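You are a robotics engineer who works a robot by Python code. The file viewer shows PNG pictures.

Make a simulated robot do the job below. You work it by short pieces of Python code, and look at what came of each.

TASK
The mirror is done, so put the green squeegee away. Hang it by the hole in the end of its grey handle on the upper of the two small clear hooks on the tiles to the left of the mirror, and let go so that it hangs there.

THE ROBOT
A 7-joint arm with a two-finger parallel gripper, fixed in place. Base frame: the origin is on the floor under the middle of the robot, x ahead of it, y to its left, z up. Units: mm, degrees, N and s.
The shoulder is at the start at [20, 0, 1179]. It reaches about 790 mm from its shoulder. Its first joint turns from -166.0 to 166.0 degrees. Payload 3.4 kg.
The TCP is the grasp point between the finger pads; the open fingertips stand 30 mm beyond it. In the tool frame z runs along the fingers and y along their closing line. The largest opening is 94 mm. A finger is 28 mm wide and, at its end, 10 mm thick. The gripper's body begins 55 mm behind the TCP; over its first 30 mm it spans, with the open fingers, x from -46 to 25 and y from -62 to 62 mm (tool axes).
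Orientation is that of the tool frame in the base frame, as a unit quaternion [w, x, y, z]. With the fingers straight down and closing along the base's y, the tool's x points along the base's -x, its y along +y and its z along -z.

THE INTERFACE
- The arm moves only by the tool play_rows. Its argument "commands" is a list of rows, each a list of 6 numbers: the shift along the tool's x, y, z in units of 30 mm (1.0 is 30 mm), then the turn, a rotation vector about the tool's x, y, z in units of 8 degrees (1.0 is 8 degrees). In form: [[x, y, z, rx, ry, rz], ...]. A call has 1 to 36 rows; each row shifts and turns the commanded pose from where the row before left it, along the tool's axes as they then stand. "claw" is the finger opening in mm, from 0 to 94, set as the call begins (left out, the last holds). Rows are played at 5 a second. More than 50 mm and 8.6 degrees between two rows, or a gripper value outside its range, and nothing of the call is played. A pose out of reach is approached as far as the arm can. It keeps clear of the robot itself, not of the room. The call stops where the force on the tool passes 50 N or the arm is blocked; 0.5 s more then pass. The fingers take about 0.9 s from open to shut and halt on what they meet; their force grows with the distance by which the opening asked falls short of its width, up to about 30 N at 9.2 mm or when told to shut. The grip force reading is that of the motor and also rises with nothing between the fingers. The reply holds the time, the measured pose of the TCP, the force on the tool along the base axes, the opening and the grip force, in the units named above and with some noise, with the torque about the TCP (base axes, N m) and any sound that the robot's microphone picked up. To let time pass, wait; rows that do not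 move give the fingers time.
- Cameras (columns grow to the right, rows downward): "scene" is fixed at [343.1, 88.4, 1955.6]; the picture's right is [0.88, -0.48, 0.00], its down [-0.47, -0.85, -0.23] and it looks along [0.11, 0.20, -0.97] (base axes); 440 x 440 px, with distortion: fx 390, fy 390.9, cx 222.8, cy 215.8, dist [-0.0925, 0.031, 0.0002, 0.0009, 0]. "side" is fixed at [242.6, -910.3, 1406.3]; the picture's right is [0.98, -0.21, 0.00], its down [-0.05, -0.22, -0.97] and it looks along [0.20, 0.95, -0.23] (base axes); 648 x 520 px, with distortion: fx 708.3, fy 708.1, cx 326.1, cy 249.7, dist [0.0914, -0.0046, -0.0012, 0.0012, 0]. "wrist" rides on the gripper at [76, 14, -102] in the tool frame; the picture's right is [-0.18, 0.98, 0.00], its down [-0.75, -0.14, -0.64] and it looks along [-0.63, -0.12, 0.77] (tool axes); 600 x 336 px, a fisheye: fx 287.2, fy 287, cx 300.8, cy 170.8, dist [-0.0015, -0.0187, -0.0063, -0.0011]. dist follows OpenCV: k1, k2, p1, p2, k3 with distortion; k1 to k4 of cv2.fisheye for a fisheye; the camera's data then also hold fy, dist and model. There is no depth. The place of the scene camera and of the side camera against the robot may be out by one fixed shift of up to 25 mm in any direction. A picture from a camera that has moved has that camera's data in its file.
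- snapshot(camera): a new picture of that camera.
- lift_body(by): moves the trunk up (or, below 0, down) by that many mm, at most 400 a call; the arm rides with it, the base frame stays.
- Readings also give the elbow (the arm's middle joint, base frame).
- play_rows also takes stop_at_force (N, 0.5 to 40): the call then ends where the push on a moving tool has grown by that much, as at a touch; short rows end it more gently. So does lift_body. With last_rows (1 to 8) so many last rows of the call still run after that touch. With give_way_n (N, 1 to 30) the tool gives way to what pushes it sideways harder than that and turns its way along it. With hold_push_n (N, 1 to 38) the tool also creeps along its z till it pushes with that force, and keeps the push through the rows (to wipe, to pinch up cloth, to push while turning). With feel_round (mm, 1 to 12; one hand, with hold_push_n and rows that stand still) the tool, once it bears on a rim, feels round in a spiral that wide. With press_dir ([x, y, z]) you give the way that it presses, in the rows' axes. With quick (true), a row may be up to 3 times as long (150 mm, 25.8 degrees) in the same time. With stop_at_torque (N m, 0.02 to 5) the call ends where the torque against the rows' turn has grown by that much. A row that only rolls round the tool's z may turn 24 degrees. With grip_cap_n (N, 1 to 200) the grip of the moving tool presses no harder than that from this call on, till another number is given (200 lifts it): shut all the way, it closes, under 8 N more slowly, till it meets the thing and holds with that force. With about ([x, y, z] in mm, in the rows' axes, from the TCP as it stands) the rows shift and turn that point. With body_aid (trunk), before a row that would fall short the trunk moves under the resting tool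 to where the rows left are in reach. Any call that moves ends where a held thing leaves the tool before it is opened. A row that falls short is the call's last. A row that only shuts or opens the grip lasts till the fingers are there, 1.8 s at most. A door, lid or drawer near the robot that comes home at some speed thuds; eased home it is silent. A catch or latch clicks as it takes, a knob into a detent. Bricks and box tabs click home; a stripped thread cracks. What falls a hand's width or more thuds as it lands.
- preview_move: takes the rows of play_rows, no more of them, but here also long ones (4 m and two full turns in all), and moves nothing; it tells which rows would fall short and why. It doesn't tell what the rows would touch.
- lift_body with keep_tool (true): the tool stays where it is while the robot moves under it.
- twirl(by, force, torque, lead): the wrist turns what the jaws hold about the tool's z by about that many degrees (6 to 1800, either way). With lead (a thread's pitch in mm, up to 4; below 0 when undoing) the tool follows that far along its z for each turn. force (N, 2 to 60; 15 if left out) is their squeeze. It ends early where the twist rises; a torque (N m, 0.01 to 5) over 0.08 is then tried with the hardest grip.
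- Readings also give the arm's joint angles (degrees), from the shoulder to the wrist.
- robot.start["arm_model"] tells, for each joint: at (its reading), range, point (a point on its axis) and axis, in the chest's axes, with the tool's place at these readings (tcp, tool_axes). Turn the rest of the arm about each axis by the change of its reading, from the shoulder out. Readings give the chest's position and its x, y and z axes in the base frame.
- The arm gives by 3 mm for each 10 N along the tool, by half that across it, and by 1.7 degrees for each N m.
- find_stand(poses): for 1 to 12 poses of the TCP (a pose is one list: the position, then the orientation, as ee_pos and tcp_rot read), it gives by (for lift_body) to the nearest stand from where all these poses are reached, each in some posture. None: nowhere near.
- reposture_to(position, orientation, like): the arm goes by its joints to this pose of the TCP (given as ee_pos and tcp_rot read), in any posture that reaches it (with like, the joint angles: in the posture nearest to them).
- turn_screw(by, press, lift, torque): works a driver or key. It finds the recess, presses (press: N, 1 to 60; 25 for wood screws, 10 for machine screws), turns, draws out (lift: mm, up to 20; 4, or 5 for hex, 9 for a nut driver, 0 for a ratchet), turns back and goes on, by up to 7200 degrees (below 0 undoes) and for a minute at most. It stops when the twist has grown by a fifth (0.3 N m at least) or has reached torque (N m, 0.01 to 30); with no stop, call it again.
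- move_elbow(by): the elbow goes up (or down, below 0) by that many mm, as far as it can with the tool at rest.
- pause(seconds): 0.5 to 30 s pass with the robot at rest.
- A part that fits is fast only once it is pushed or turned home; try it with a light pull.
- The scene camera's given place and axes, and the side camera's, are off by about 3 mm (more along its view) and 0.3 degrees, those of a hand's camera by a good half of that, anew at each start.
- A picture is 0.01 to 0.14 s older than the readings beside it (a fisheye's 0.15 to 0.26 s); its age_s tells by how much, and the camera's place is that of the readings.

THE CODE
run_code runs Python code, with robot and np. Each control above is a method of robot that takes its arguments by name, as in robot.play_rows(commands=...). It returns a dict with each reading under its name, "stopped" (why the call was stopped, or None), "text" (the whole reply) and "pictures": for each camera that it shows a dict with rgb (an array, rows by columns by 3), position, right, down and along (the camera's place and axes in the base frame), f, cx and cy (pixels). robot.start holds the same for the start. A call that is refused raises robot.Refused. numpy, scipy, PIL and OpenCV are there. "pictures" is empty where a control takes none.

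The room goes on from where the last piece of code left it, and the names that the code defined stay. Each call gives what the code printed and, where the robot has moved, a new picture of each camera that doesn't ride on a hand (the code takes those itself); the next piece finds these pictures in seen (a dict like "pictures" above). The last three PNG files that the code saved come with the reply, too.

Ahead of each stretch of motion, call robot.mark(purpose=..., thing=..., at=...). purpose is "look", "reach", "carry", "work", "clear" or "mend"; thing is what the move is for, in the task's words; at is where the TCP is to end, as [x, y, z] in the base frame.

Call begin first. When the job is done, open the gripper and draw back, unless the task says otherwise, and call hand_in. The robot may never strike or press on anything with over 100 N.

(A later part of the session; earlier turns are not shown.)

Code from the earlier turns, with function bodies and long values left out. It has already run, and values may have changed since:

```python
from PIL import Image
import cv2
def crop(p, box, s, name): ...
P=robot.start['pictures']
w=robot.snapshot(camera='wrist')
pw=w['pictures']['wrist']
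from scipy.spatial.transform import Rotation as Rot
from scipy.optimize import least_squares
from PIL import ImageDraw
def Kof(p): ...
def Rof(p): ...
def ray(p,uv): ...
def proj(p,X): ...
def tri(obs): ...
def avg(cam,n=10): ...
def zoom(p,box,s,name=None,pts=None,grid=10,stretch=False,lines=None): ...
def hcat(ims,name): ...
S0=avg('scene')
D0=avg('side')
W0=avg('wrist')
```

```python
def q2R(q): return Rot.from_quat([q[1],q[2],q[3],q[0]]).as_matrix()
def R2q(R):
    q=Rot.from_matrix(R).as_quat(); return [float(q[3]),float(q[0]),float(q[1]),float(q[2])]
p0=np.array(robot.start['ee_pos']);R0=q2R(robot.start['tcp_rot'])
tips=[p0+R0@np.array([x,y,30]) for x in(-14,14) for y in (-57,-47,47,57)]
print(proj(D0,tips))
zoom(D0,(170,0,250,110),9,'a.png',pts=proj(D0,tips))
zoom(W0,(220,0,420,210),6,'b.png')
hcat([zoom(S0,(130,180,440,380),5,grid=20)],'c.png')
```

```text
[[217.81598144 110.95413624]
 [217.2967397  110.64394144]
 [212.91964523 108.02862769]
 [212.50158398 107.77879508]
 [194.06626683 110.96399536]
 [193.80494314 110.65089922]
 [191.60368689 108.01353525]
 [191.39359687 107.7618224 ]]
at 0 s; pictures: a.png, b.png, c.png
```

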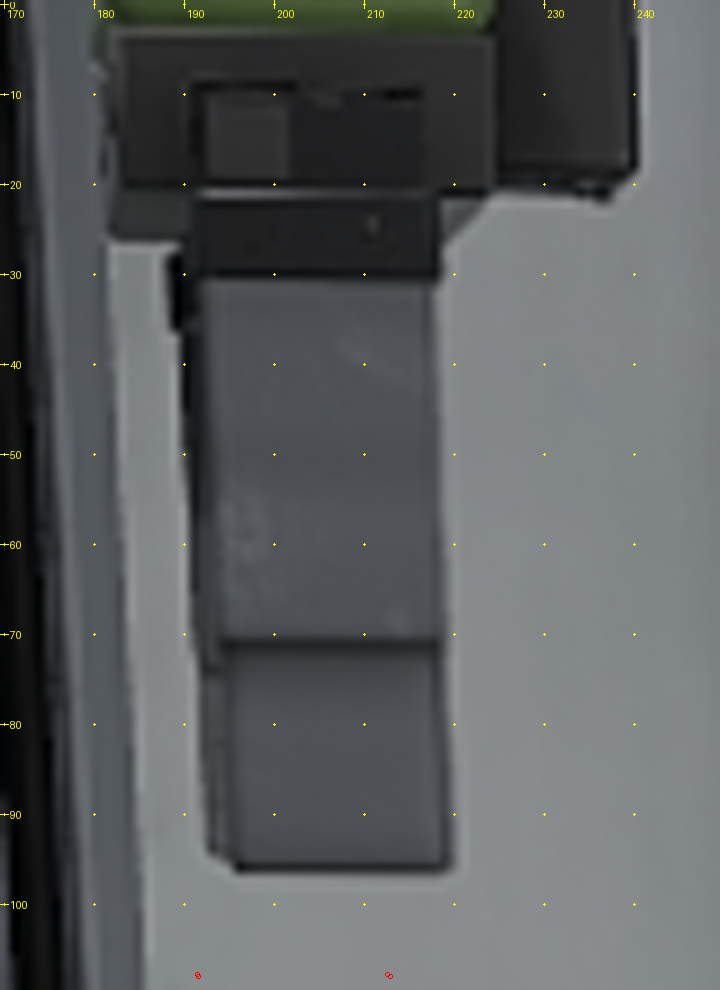

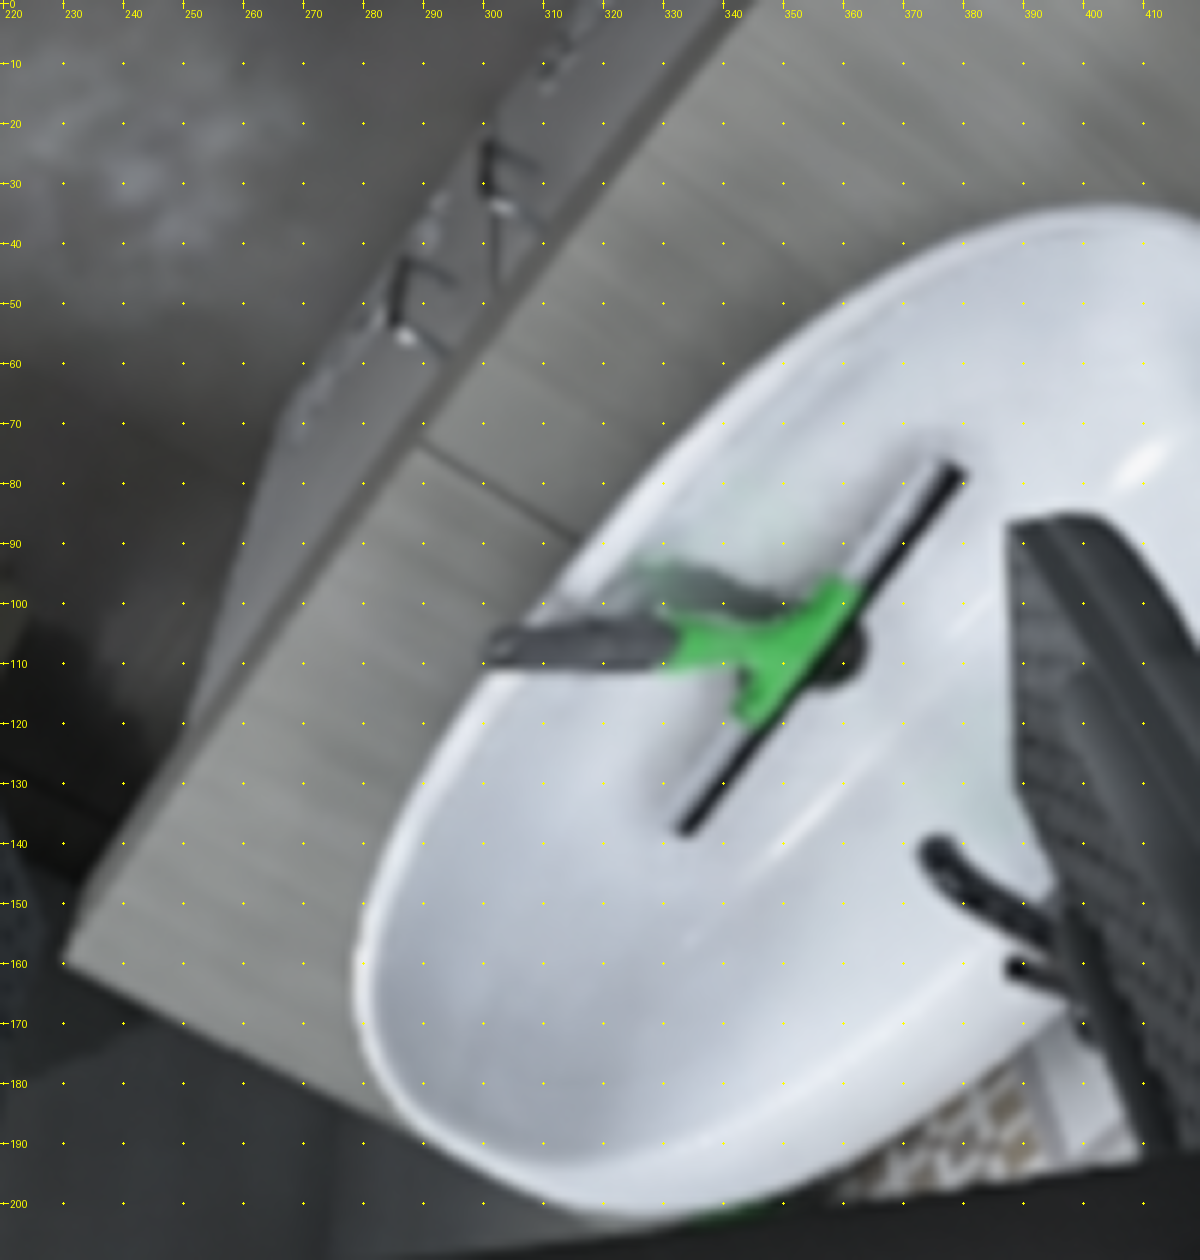

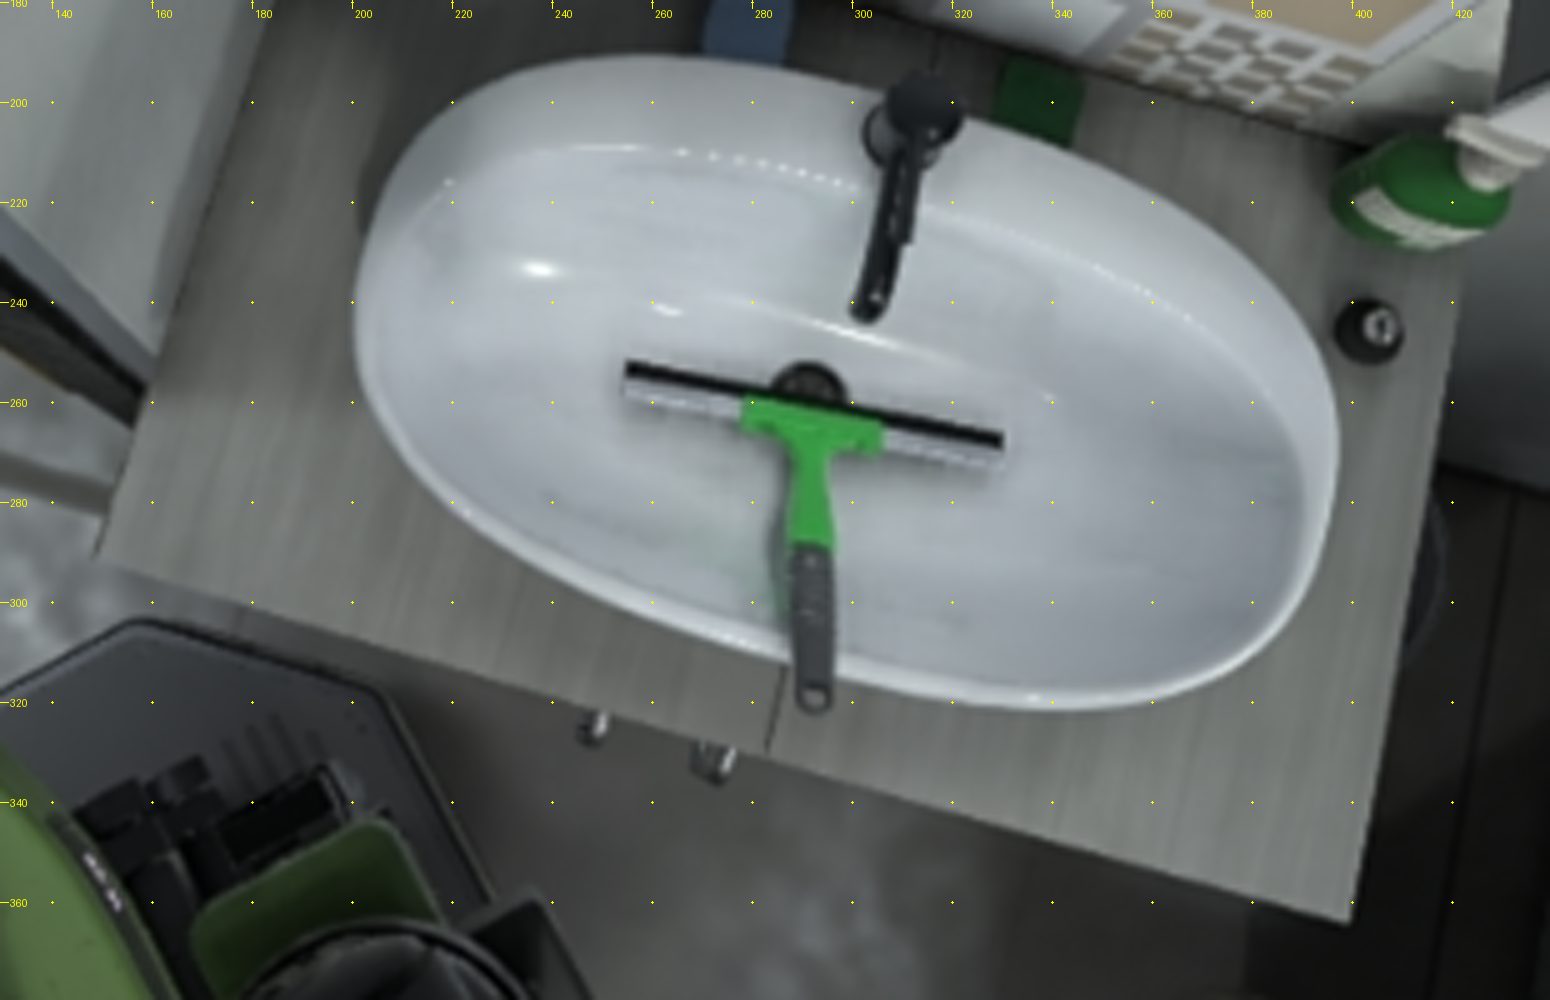

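```python
def U(s,x0,y0): return lambda X,Y:(X/s+x0-.5,Y/s+y0-.5)
s_=U(7,170,35);d_=U(6,290,115);w_=U(6,420,50); s2=U(5,130,180); w2=U(6,220,0)
views={'S':S0,'D':D0,'W0':W0}
OBS={
'tanTL':{'S':s_(528,258),'D':d_(407,131),'W0':w_(840,1012)},
'tanBL':{'S':s_(512,433),'D':d_(403,410),'W0':w_(717,818)},
'dotT':{'S':s_(643,542),'D':d_(521,557),'W0':w_(568,811)},
'dotL':{'S':s_(537,566),'D':d_(433,647),'W0':w_(591,693)},
'dotB':{'S':s_(624,637),'D':d_(517,751),'W0':w_(491,693)},
'gTL':{'S':s_(529,690),'D':d_(436,914),'W0':w_(472,552)},
'gC':{'S':s_(600,746),'D':d_(513,1016),'W0':w_(389,558)},
'gTR':{'S':s_(690,733),'D':d_(595,941),'W0':w_(370,650)},
'gBL':{'S':s_(521,761),'D':d_(434,1086),'W0':w_(403,471)},
'gBR':{'S':s_(673,801),'D':d_(591,1117),'W0':w_(308,565)},
'grTL':{'S':s_(474,799),'D':d_(391,1211),'W0':w_(380,391)},
'grTR':{'S':s_(698,857),'D':d_(630,1257),'W0':w_(241,527)},
't2TL':{'S':s_(822,751),'D':d_(726,917)},
't2TR':{'S':s_(1071,818),'D':d_(992,959)},
't2BL':{'S':s_(788,847),'D':d_(720,1186)},
't2BR':{'S':s_(1016,910),'D':d_(980,1235)},
'tileTL':{'S':s_(52,105),'D':d_(64,69)},
'cornerB':{'S':s_(171,819),'W0':w_(443,99)},
'counterFR':{'S':s2(1351,923),'W0':w2(64,962)},
'seam':{'S':s2(766,753),'W0':w2(418,441),'D':(351.5,512.5)},
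'counterFL':{'S':s2(95,558),'D':(150.5,437.5)},
'lever':{'W0':w2(1015,968),'D':(417.5,315)},
'bladeL':{'S':(254.7,253),'W0':(379,77.5)},
'bladeR':{'S':(330.2,267.6),'W0':(333,138.7)},
'hend':{'S':(292.5,322),'D':(353.5,381),'W0':(301,108)},
'gg':{'S':(291.8,288.2),'W0':(332.3,106.8)},
}
KNOWN=[('D',p0+R0@np.array([-14,-57,30]),(219.6,96.5)),('D',p0+R0@np.array([14,-57,30]),(195.4,96.5)),('D',p0+R0@np.array([14,57,30]),(192.7,94.5))]
def fix(p,x,kind):
    q=dict(p); R=Rof(p)
    if kind=='S': dp=x[0:3]+x[3:6]; dr=x[6:9]
    elif kind=='D': dp=x[0:3]+x[9:12]; dr=x[12:15]
    else: dp=R@x[15:18]; dr=x[18:21]
    R=R@Rot.from_rotvec(np.radians(dr)).as_matrix()
    q['position']=p['position']+dp; q['right'],q['down'],q['along']=R.T; return q
def bundle(verbose=True):
    names=list(OBS); X0=np.array([tri([(views[v],uv) for v,uv in OBS[n].items()])[0] for n in names])
    wv=[v for v in views if v[0]=='W']; nw=len(wv)
    sig=np.array([14]*3+[3]*3+[.25]*3+[3]*3+[.25]*3+[1.7]*3+[.17]*3+([.5]*3+[.1]*3)*nw); n0=len(sig)
    def cams(x):
        C={v:fix(views[v],x,v[0]) for v in views}
        for i,v in enumerate(wv):
            y=np.zeros(21); y[15:]=x[21+6*i:27+6*i]; C[v]=fix(C[v],y,'W')
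        return C
    idx={v:[i for i,n in enumerate(names) if v in OBS[n]] for v in views}
    uvs={v:np.array([OBS[names[i]][v] for i in idx[v]]) for v in views}
    def res(x):
        C=cams(x); X=x[n0:].reshape(-1,3); r=[x[:n0]/sig]
        for v in views:
            if idx[v]: r.append(((proj(C[v],X[idx[v]])-uvs[v])/.4).ravel())
        for v,Xk,uv in KNOWN: r.append((proj(C[v],Xk)-uv)/.6)
        return np.concatenate(r)
    sol=least_squares(res,np.r_[np.zeros(n0),X0.ravel()],loss='soft_l1',f_scale=2)
    x=sol.x; cov=np.linalg.inv(sol.jac.T@sol.jac); sd=np.sqrt(np.diag(cov)); C=cams(x)
    PT={n:x[n0:].reshape(-1,3)[i] for i,n in enumerate(names)}
    if verbose:
        print(sol.cost,x[:n0].round(2),sd[:3].round(1))
        for i,n in enumerate(names): print(n,PT[n].round(1),sd[n0+3*i:n0+3*i+3].round(1),{v:(proj(C[v],PT[n])-uv).round(1).tolist() for v,uv in OBS[n].items()})
    return x[:21],PT,C
np.set_printoptions(suppress=True,linewidth=160,precision=3)
cal,PT,C=bundle()
wall=['tanTL','tanBL','dotT','dotL','dotB','gTL','gC','gTR','gBL','gBR','grTL','grTR','t2TL','t2TR','t2BL','t2BR']
A=np.array([PT[n] for n in wall]);c=A.mean(0);n=np.linalg.svd(A-c)[2][2];print(c,n,((A-c)@n).round(1),np.degrees(np.arctan2(n[1],n[0])))
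```

```text
12.654388405387698 [ -2.1    9.92 -15.82  -1.23   0.65  -1.41   0.09   0.     0.17   1.13  -0.22   0.75  -0.15  -0.09   0.08  -0.31  -0.6   -1.53   0.01   0.02   0.06  -0.03
  -0.05  -0.12   0.     0.01   0.02] [2.7 4.4 3.2]
tanTL [ 592.4  466.8 1283.7] [2.3 3.8 2. ] {'S': [0.2, -0.0], 'D': [-0.1, 0.0], 'W0': [0.0, -0.0]}
tanBL [ 592.4  466.8 1192.2] [2.3 3.9 2.4] {'S': [0.1, -0.0], 'D': [0.0, -0.1], 'W0': [0.0, -0.2]}
dotT [ 624.7  434.6 1146.5] [2.5 3.7 2.5] {'S': [0.0, 0.1], 'D': [0.1, 0.1], 'W0': [0.2, 0.1]}
dotL [ 601.3  458.8 1112.7] [2.5 3.9 2.7] {'S': [-0.1, -0.1], 'D': [-0.0, 0.0], 'W0': [-0.1, 0.1]}
dotB [ 624.1  434.8 1080.7] [2.6 3.8 2.9] {'S': [-0.1, -0.0], 'D': [-0.1, 0.1], 'W0': [-0.1, 0.3]}
gTL [ 602.8  456.6 1020.1] [2.6 4.  3.2] {'S': [-0.1, 0.1], 'D': [-0.0, 0.1], 'W0': [0.1, 0.2]}
gC [624.5 435.9 988.7] [2.7 4.  3.4] {'S': [0.2, -0.0], 'D': [-0.1, -0.0], 'W0': [0.0, -0.1]}
gTR [ 646.2  413.6 1019.7] [2.7 3.8 3.2] {'S': [0.0, -0.0], 'D': [0.0, -0.0], 'W0': [0.0, -0.1]}
gBL [602.6 456.  959.1] [2.7 4.1 3.6] {'S': [-0.1, 0.0], 'D': [0.0, 0.0], 'W0': [0.0, 0.1]}
gBR [646.1 413.3 958.6] [2.8 3.9 3.5] {'S': [-0.0, -0.0], 'D': [0.1, -0.1], 'W0': [-0.0, -0.2]}
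grTL [591.  468.8 910.8] [2.7 4.3 4. ] {'S': [-0.0, -0.1], 'D': [0.1, -0.1], 'W0': [-0.2, -0.2]}
grTR [657.1 402.6 911.6] [3.  3.9 3.8] {'S': [-0.1, -0.0], 'D': [0.0, 0.0], 'W0': [-0.0, 0.1]}
t2TL [ 679.7  379.5 1034.8] [2.8 3.7 3. ] {'S': [0.2, -0.1], 'D': [-0.1, 0.0]}
t2TR [ 745.1  314.5 1034.3] [3.1 3.5 3. ] {'S': [0.2, -0.1], 'D': [-0.2, 0.1]}
t2BL [680.6 379.9 942.5] [3.  3.9 3.6] {'S': [-0.1, 0.0], 'D': [0.1, -0.0]}
t2BR [745.1 314.3 943.2] [3.3 3.6 3.5] {'S': [-0.0, 0.0], 'D': [0.0, -0.0]}
tileTL [ 496.2  563.9 1299.3] [2.  4.6 2.2] {'S': [-0.2, 0.1], 'D': [0.2, -0.0]}
cornerB [494.7 564.9 801.4] [3.  5.8 7.2] {'S': [0.2, 0.0], 'W0': [0.1, -0.1]}
counterFR [ 702.4 -278.4  796.2] [4.3 3.9 7.3] {'S': [-0.1, -0.2], 'W0': [-0.3, 0.0]}
seam [459.8 -32.8 797.4] [2.  2.8 3.6] {'S': [-0.0, 0.3], 'W0': [0.4, 0.5], 'D': [-0.1, 0.1]}
counterFL [177.1 250.1 796.8] [1.9 3.5 3.9] {'S': [0.1, -0.1], 'D': [-0.1, -0.0]}
lever [ 621.7  168.4 1010.5] [2.4 2.8 2.7] {'W0': [0.0, 0.4], 'D': [-0.2, 0.2]}
bladeL [498.  194.6 820.9] [2.8 3.2 6.9] {'S': [0.2, 0.1], 'W0': [0.2, -0.1]}
bladeR [665.9  52.1 823.5] [3.8 3.  6.5] {'S': [0.1, 0.1], 'W0': [0.1, -0.0]}
hend [469.9  -5.5 982.5] [1.7 2.6 2.4] {'S': [-0.5, -0.1], 'D': [0.7, -0.2], 'W0': [-0.3, -0.8]}
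gg [526.   60.1 895.6] [2.8 2.7 5.8] {'S': [-0.1, -0.1], 'W0': [-0.1, 0.1]}
[ 640.987  418.546 1033.7  ] [-0.707 -0.707 -0.001] [-0.   0.1  0.1 -0.5  0.4  0.1 -0.6 -0.2  0.8  0.2 -0.1 -0.   0.3 -0.  -0.6  0.2] -134.98516114969857
at 0 s; pictures: none, as the robot has not moved
```

```python
c45=np.sqrt(.5)
B=np.array([[c45,c45,0],[-c45,c45,0],[0,0,1]])  # columns: u (right), w (into wall), z
toR=lambda X:np.array(X)@B
toB=lambda X:np.array(X)@B.T
def hit(p,uv,ax,val):
    o,d=ray(p,uv);o=toR(o);d=toR(d);return o+d*(val-o[ax])/d[ax]
for n in PT: print(n,toR(PT[n]).round(1))
S,D=C['S'],C['D']
for nm,a,b in [('tip',(215.6,85),(327.3,148.9)),('stemtop',(219.5,72.5),(334.2,144.8)),('sleevetop',(219.3,64.3),(334.3,131.8)),('lowtip',(231,127.8),(342.2,233)),('lowstem',(234.4,117.3),(348.8,229))]:
    X,e=tri([(S,a),(D,b)]);print(nm,toR(X).round(1),e)
for uv in [(327.3,148.9),(328.2,152),(329.5,152.9),(334,151.5),(334.3,145),(334.3,131.8)]: print(uv,hit(D,uv,0,40.5).round(1))
print('mirror BL',toR(tri([(S,(274.3,115)),(D,(388.3,221.3))])[0]))
print('doorframe',hit(S,(160.5,250),2,797),hit(S,(156,264),2,797),hit(D,(183,100),0,-50),hit(D,(168,100),0,-50),hit(D,(135,100),0,-50))
print('spout',toR(tri([(S,(303,241)),(D,(409.5,352))])[0]))
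AM=robot.start['arm_model']
def fk(q,chest=None):
    chest=np.array(robot.start['chest position']) if chest is None else np.array(chest)
    R=np.eye(3);t=np.zeros(3);pts=[]
    for i in range(7):
        a=np.array(AM['axis'][i]);a=a/np.linalg.norm(a);p=np.array(AM['point'][i]);pts.append(R@p+t+chest)
        Ri=Rot.from_rotvec(a*np.radians(q[i]-AM['at'][i])).as_matrix()
        t=R@(p-Ri@p)+t;R=R@Ri
    return R@np.array(AM['tcp'])+t+chest,R@np.array(AM['tool_axes']).T,np.array(pts)
print(fk(robot.start['joint angles']))
zoom(D0,(0,0,648,520),2,'a.png',grid=0); zoom(S0,(0,0,440,440),3,'b.png',grid=0,stretch=True)
```

```text
tanTL [  88.9  749.  1283.7]
tanBL [  88.8  749.  1192.2]
dotT [ 134.5  749.  1146.5]
dotL [ 100.8  749.6 1112.7]
dotB [ 133.8  748.7 1080.7]
gTL [ 103.3  749.1 1020.1]
gC [133.3 749.8 988.7]
gTR [ 164.5  749.4 1019.7]
gBL [103.7 748.5 959.1]
gBR [164.6 749.1 958.6]
grTL [ 86.5 749.4 910.8]
grTR [180.  749.4 911.6]
t2TL [ 212.3  748.9 1034.8]
t2TR [ 304.5  749.2 1034.3]
t2BL [212.6 749.9 942.5]
t2BR [304.6 749.1 943.2]
tileTL [ -47.8  749.6 1299.3]
cornerB [-49.7 749.3 801.4]
counterFR [693.5 299.8 796.2]
seam [348.4 301.9 797.4]
counterFL [-51.6 302.  796.8]
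lever [ 320.5  558.6 1010.5]
bladeL [214.5 489.7 820.9]
bladeR [434.  507.7 823.5]
hend [336.2 328.4 982.5]
gg [329.4 414.5 895.6]
tip [  38.   719.3 1259.1] [0.0, 0.0]
stemtop [  38.5  744.5 1265.3] [0.3, 0.3]
sleevetop [  38.1  745.4 1290.9] [0.3, 0.3]
lowtip [  73.4  718.7 1093.1] [0.4, 0.4]
lowstem [  73.7  745.1 1096.8] [0.3, 0.3]
(327.3, 148.9) [  40.5  715.4 1259.5]
(328.2, 152) [  40.5  718.7 1253.2]
(329.5, 152.9) [  40.5  723.5 1251. ]
(334, 151.5) [  40.5  740.1 1252.4]
(334.3, 145) [  40.5  741.2 1265.2]
(334.3, 131.8) [  40.5  741.1 1291.2]
mirror BL [ 160.166  761.497 1120.379]
doorframe [-55.213 425.644 797.   ] [-55.219 382.55  797.   ] [ -50.     416.058 1358.324] [ -50.     382.152 1358.954] [ -50.     313.136 1360.174]
spout [320.404 532.485 953.912]
(array([ 280.522,   26.915, 1404.17 ]), array([[-1.   , -0.001,  0.001],
       [-0.001,  1.   ,  0.001],
       [-0.001,  0.001, -1.   ]]), array([[  19.6  ,    0.2  , 1025.8  ],
       [  19.5  ,    0.1  , 1180.1  ],
       [  16.767,    0.507, 1276.599],
       [  44.79 ,    5.022, 1502.808],
       [ 211.63 ,   22.026, 1588.723],
       [ 280.317,   26.814, 1609.17 ],
       [ 280.353,   26.814, 1539.17 ]]))
at 0 s; pictures: a.png, b.png
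```

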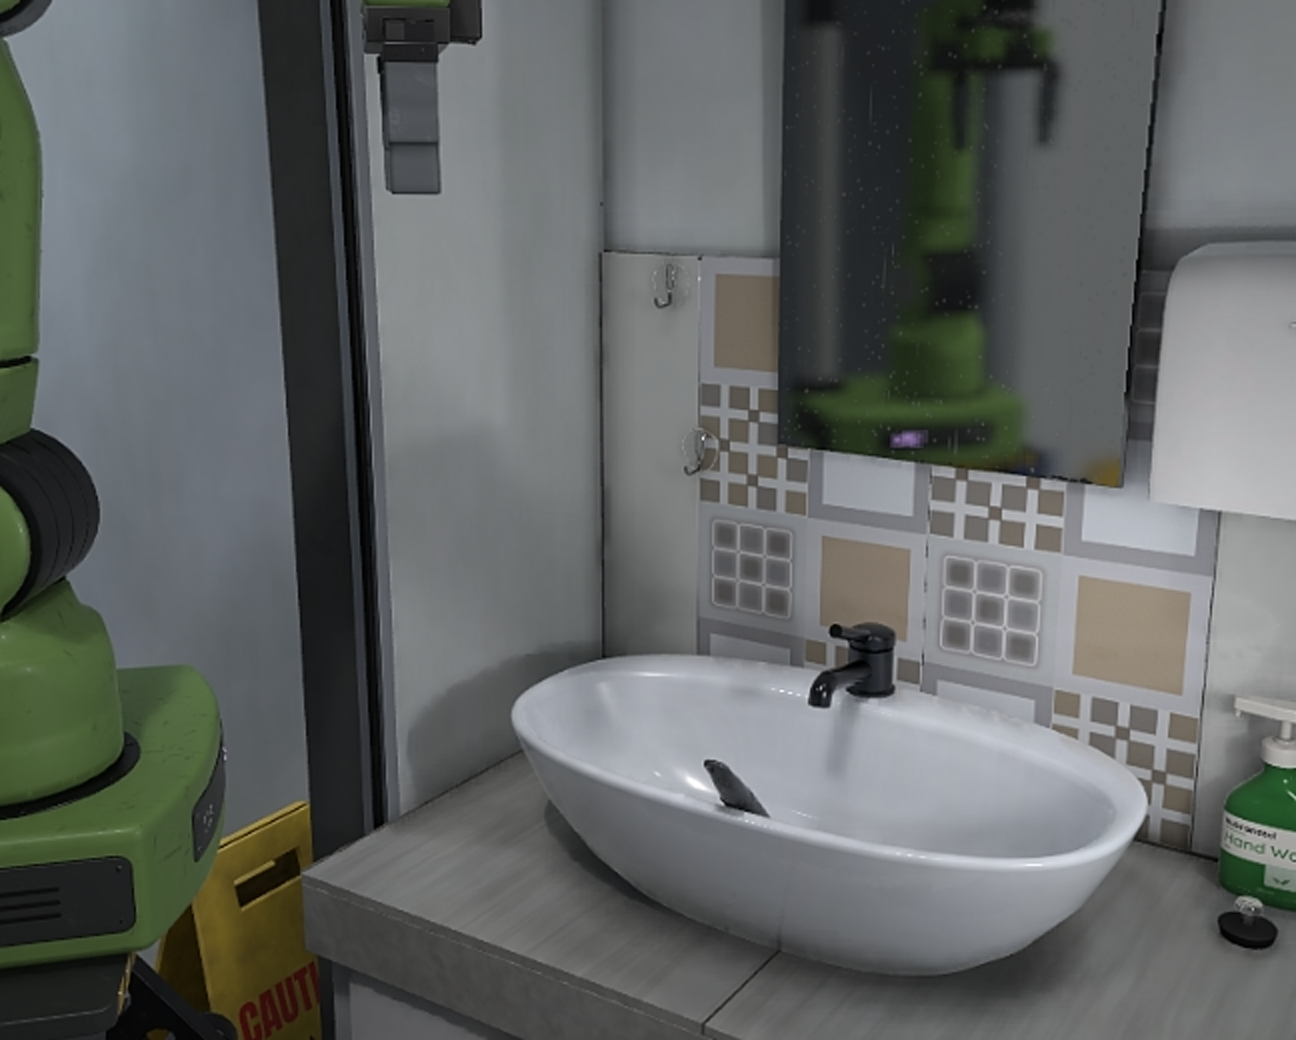

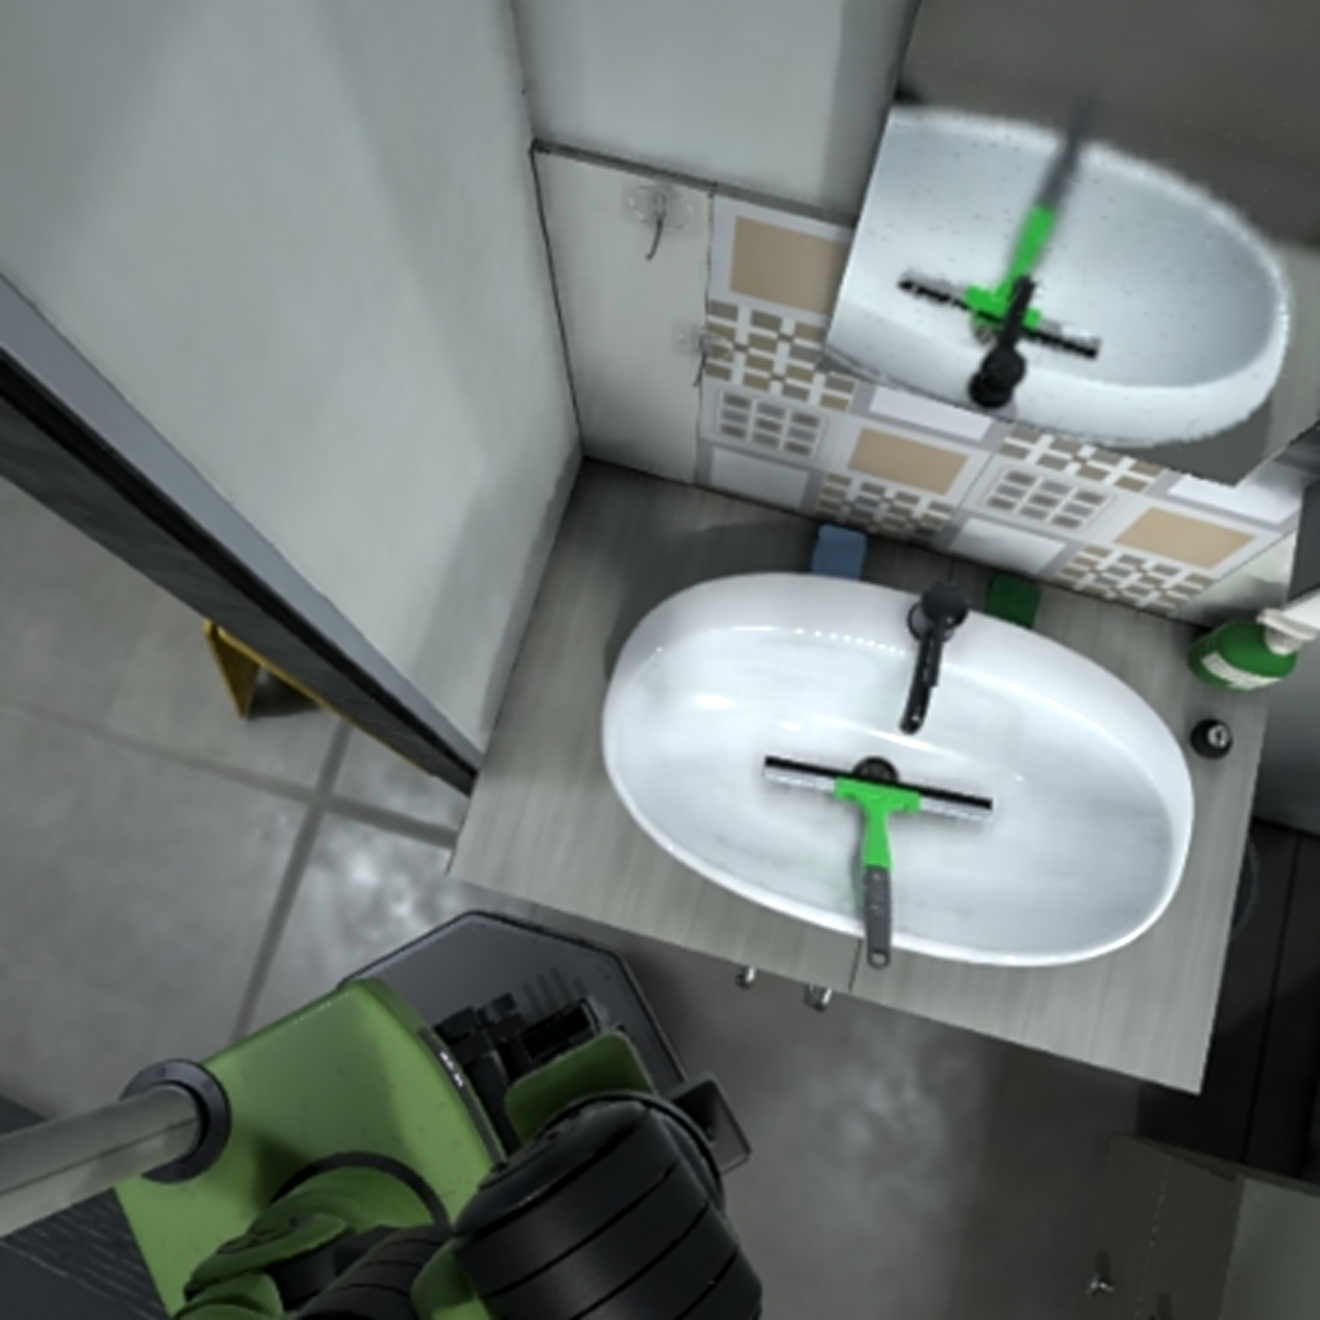

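```python
from scipy.spatial.transform import Slerp
nrm=lambda v:np.array(v,float)/np.linalg.norm(v)
RV=lambda ax,deg:Rot.from_rotvec(nrm(ax)*np.radians(deg)).as_matrix()
last=robot.start
def cur():  # room frame
    return toR(last['ee_pos']),B.T@q2R(last['tcp_rot'])
def rows_from(poses,start):
    p,R=start;rows=[]
    for p1,R1 in poses:
        rows.append(list(R.T@(p1-p)/30)+list(np.degrees(Rot.from_matrix(R.T@R1).as_rotvec())/8));p,R=p1,R1
    return [[float(v) for v in r] for r in rows]
def ease(n,k=2):
    v=np.array([min(1,(i+1)/(k+1),(n-i)/(k+1)) for i in range(n)]);return np.cumsum(v)/v.sum()
def line(a,b,n,k=2):
    rv=Rot.from_matrix(a[1].T@b[1]).as_rotvec()
    return [(a[0]+(b[0]-a[0])*s,a[1]@Rot.from_rotvec(rv*s).as_matrix()) for s in ease(n,k)]
def ik(pose,q0,j3=None,chest=None):
    p,R=toB(pose[0]),B@pose[1];lo,hi=np.array(AM['range']).T
    def f(q):
        a,b,_=fk(q,chest);r=[a-p,Rot.from_matrix(R.T@b).as_rotvec()*300,(q-q0)*.01]
        if j3 is not None:r.append([(q[2]-j3)*.5])
        return np.concatenate(r)
    s=least_squares(f,np.clip(q0,lo+.1,hi-.1),bounds=(lo,hi));return s.x,np.linalg.norm(s.fun[:6])
a_=nrm([12,-170,164]); y_=nrm([-219.5,-18,0]); y_=nrm(y_-a_*(y_@a_)); z_=np.cross(a_,y_)
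Rsq=np.array([a_,y_,z_]).T; print(Rsq)
gam=25
Rg=Rsq@RV([0,1,0],-gam); print(Rg, Rg.T@a_)
hend=toR(PT['hend']); pg=hend-67*a_-20*Rg[:,2]
pre=(pg-100*Rg[:,2]+10*Rg[:,0],Rg)
q0=np.array(last['joint angles'])
for ps in [pre,(pg,Rg)]:
    q,e=ik(ps,q0);print(ps[0],q.round(0),e)
rows=rows_from(line(cur(),pre,13),cur());print(np.round(rows,2))
print(robot.preview_move(commands=rows))
def hangR(phi,tilt,yaw):  # squeegee frame: x up the handle, z into the wall
    R=np.array([[0,0,1],[1,0,0],[0,1,0]],float).T
    return RV([0,0,1],yaw)@RV([1,0,0],-phi)@RV([0,1,0],-tilt)@R
Rh=hangR(10,8,3)@RV([0,1,0],-gam);print(Rh)
hole_t=np.array([52,0,-4.]);ph=np.array([38,730,1252])-Rh@hole_t
for j3 in [-60,-40,-20,0,20,40,60]:
  for j7 in [160,-160]:
    q,e=ik((ph,Rh),np.array([-40,40,j3,50,0,30,j7]),j3)
    if e<2: print(j3,q.round(0),round(e,1),toR(fk(q)[2][3:6]).round(0).tolist())
print(robot.find_stand(poses=[list(map(float,toB(ph)))+R2q(B@Rh),list(map(float,toB(pg)))+R2q(B@Rg)]))
```

```text
[[ 0.051 -0.997  0.057]
 [-0.719 -0.076 -0.691]
 [ 0.693 -0.006 -0.721]]
[[ 0.07  -0.997  0.03 ]
 [-0.943 -0.076 -0.323]
 [ 0.324 -0.006 -0.946]] [ 0.906  0.    -0.423]
[ 329.915  405.807 1052.824] [-15.  63. -17.  47. -16.  85. -28.] 0.0025239747374433525
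[332.208 382.983 954.978] [-16.  68. -16.  60.  -6.  67. -36.] 0.001889365263963386
[[-0.24  0.03  0.35  0.03  0.07 -0.19]
 [-0.49  0.05  0.7   0.06  0.13 -0.37]
 [-0.76  0.04  1.03  0.1   0.2  -0.56]
 [-0.79 -0.01  1.01  0.1   0.2  -0.56]
 [-0.81 -0.06  0.99  0.1   0.2  -0.56]
 [-0.83 -0.11  0.97  0.1   0.2  -0.56]
 [-0.85 -0.16  0.95  0.1   0.2  -0.56]
 [-0.86 -0.21  0.93  0.1   0.2  -0.56]
 [-0.87 -0.27  0.91  0.1   0.2  -0.56]
 [-0.87 -0.32  0.89  0.1   0.2  -0.56]
 [-0.87 -0.38  0.87  0.1   0.2  -0.56]
 [-0.57 -0.29  0.57  0.06  0.13 -0.37]
 [-0.28 -0.16  0.28  0.03  0.07 -0.19]]
{'stopped': None, 'text': 'every row is in reach', 'every row is in reach': '', 'pictures': {}}
[[-0.156  0.988  0.016]
 [ 0.565  0.076  0.822]
 [ 0.81   0.137 -0.57 ]]
-60 [ -57.   59.  -60.   48.  -44.    7. -147.] 0.0 [[-17.0, 298.0, 1332.0], [47.0, 473.0, 1360.0], [43.0, 535.0, 1324.0]]
-40 [ -54.   54.  -40.   53.  -31.   13. -162.] 0.0 [[-6.0, 289.0, 1349.0], [49.0, 470.0, 1352.0], [43.0, 535.0, 1324.0]]
-20 [-43.  49.  -4.  57.  -5.  18. 172.] 1.2 [[26.0, 280.0, 1364.0], [42.0, 466.0, 1345.0], [43.0, 535.0, 1324.0]]
-20 [ -50.   51.  -26.   55.  -21.   16. -172.] 0.7 [[5.0, 285.0, 1357.0], [48.0, 468.0, 1348.0], [43.0, 536.0, 1325.0]]
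0 [-42.  49.   0.  57.  -2.  18. 170.] 0.0 [[30.0, 280.0, 1364.0], [41.0, 467.0, 1345.0], [43.0, 535.0, 1324.0]]
20 [-35.  50.  20.  57.  12.  18. 156.] 0.0 [[50.0, 280.0, 1361.0], [36.0, 467.0, 1346.0], [43.0, 535.0, 1324.0]]
40 [-29.  54.  40.  54.  27.  15. 142.] 0.0 [[67.0, 284.0, 1350.0], [33.0, 469.0, 1351.0], [43.0, 535.0, 1324.0]]
60 [-26.  59.  60.  49.  41.   9. 127.] 0.0 [[79.0, 292.0, 1333.0], [34.0, 473.0, 1358.0], [43.0, 535.0, 1324.0]]
{'stopped': None, 'text': 'by: 0.0', 'by': 0.0, 'pictures': {}}
at 0 s; pictures: scene, side
```

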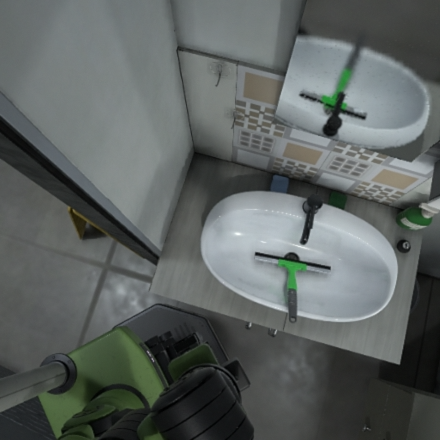

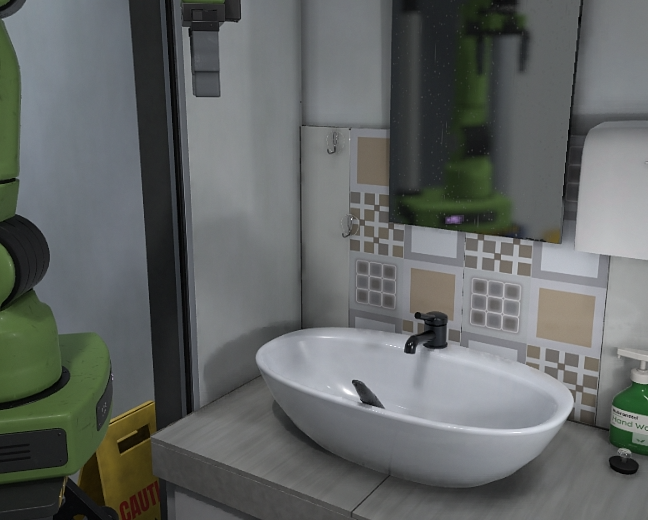

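```python
def play(poses,start=None,**kw):
    global last,cmd
    rows=rows_from(poses,start or cur())
    last=robot.play_rows(commands=rows,**kw);cmd=poses[-1];rep()
def rep():
    p,R=cur()
    print('t',last['t'],'stopped',last['stopped'],'| room pos',p.round(1),'err',(p-cmd[0]).round(1),'rot err',np.degrees(Rot.from_matrix(cmd[1].T@R).as_rotvec()).round(2))
    print(' F',toR(last['wrist_force']).round(1),'T',toR(last['wrist_torque']).round(2),'gap',last['finger_gap'],'grip',last['grip_force'],'q',last['joint angles'],'elbow',toR(last['elbow']).round(0),'chest',last['chest position'])
    ex={k:v for k,v in last.items() if k not in robot.start}
    if ex: print(ex)
L=lambda p:[round(float(v),1) for v in toB(p)]
pre=(pg-90*Rg[:,2]+25*Rg[:,0],Rg)
robot.mark(purpose='reach',thing='grey handle of the green squeegee',at=L(pg))
play(line(cur(),pre,13),claw=56)
W1=avg('wrist');S1=avg('scene',5);D1=avg('side',5);P1=cur()
zoom(W1,(0,0,600,336),2,'a.png',grid=50)
zoom(W1,(220,0,380,200),6,'b.png')
zoom(D1,(330,220,480,420),6,'c.png',pts=proj(fix(D1,cal,'D'),[toB(P1[0]+P1[1]@np.array([x,y,30])) for x in(-14,14) for y in (-38,-28,28,38)]))
```

```text
t 3.9 stopped None | room pos [ 328.7  388.1 1051.7] err [-2.6 -0.4  3.5] rot err [ 0.09 -0.07  0.34]
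 F [-0.2  0.6 -1. ] T [ 0.01 -0.02  0.  ] gap 56.1 grip 0.1 q [-12.1, 62.4, -23.6, 46.8, -50.5, 82.0, -1.0] elbow [ 189.  258. 1300.] chest [2.7, 1.5, 1177.4]
{"joints allow a turn about the tool's z of": [280.0, -200.0]}
at 4 s; pictures: scene, side, a.png, b.png, c.png
```

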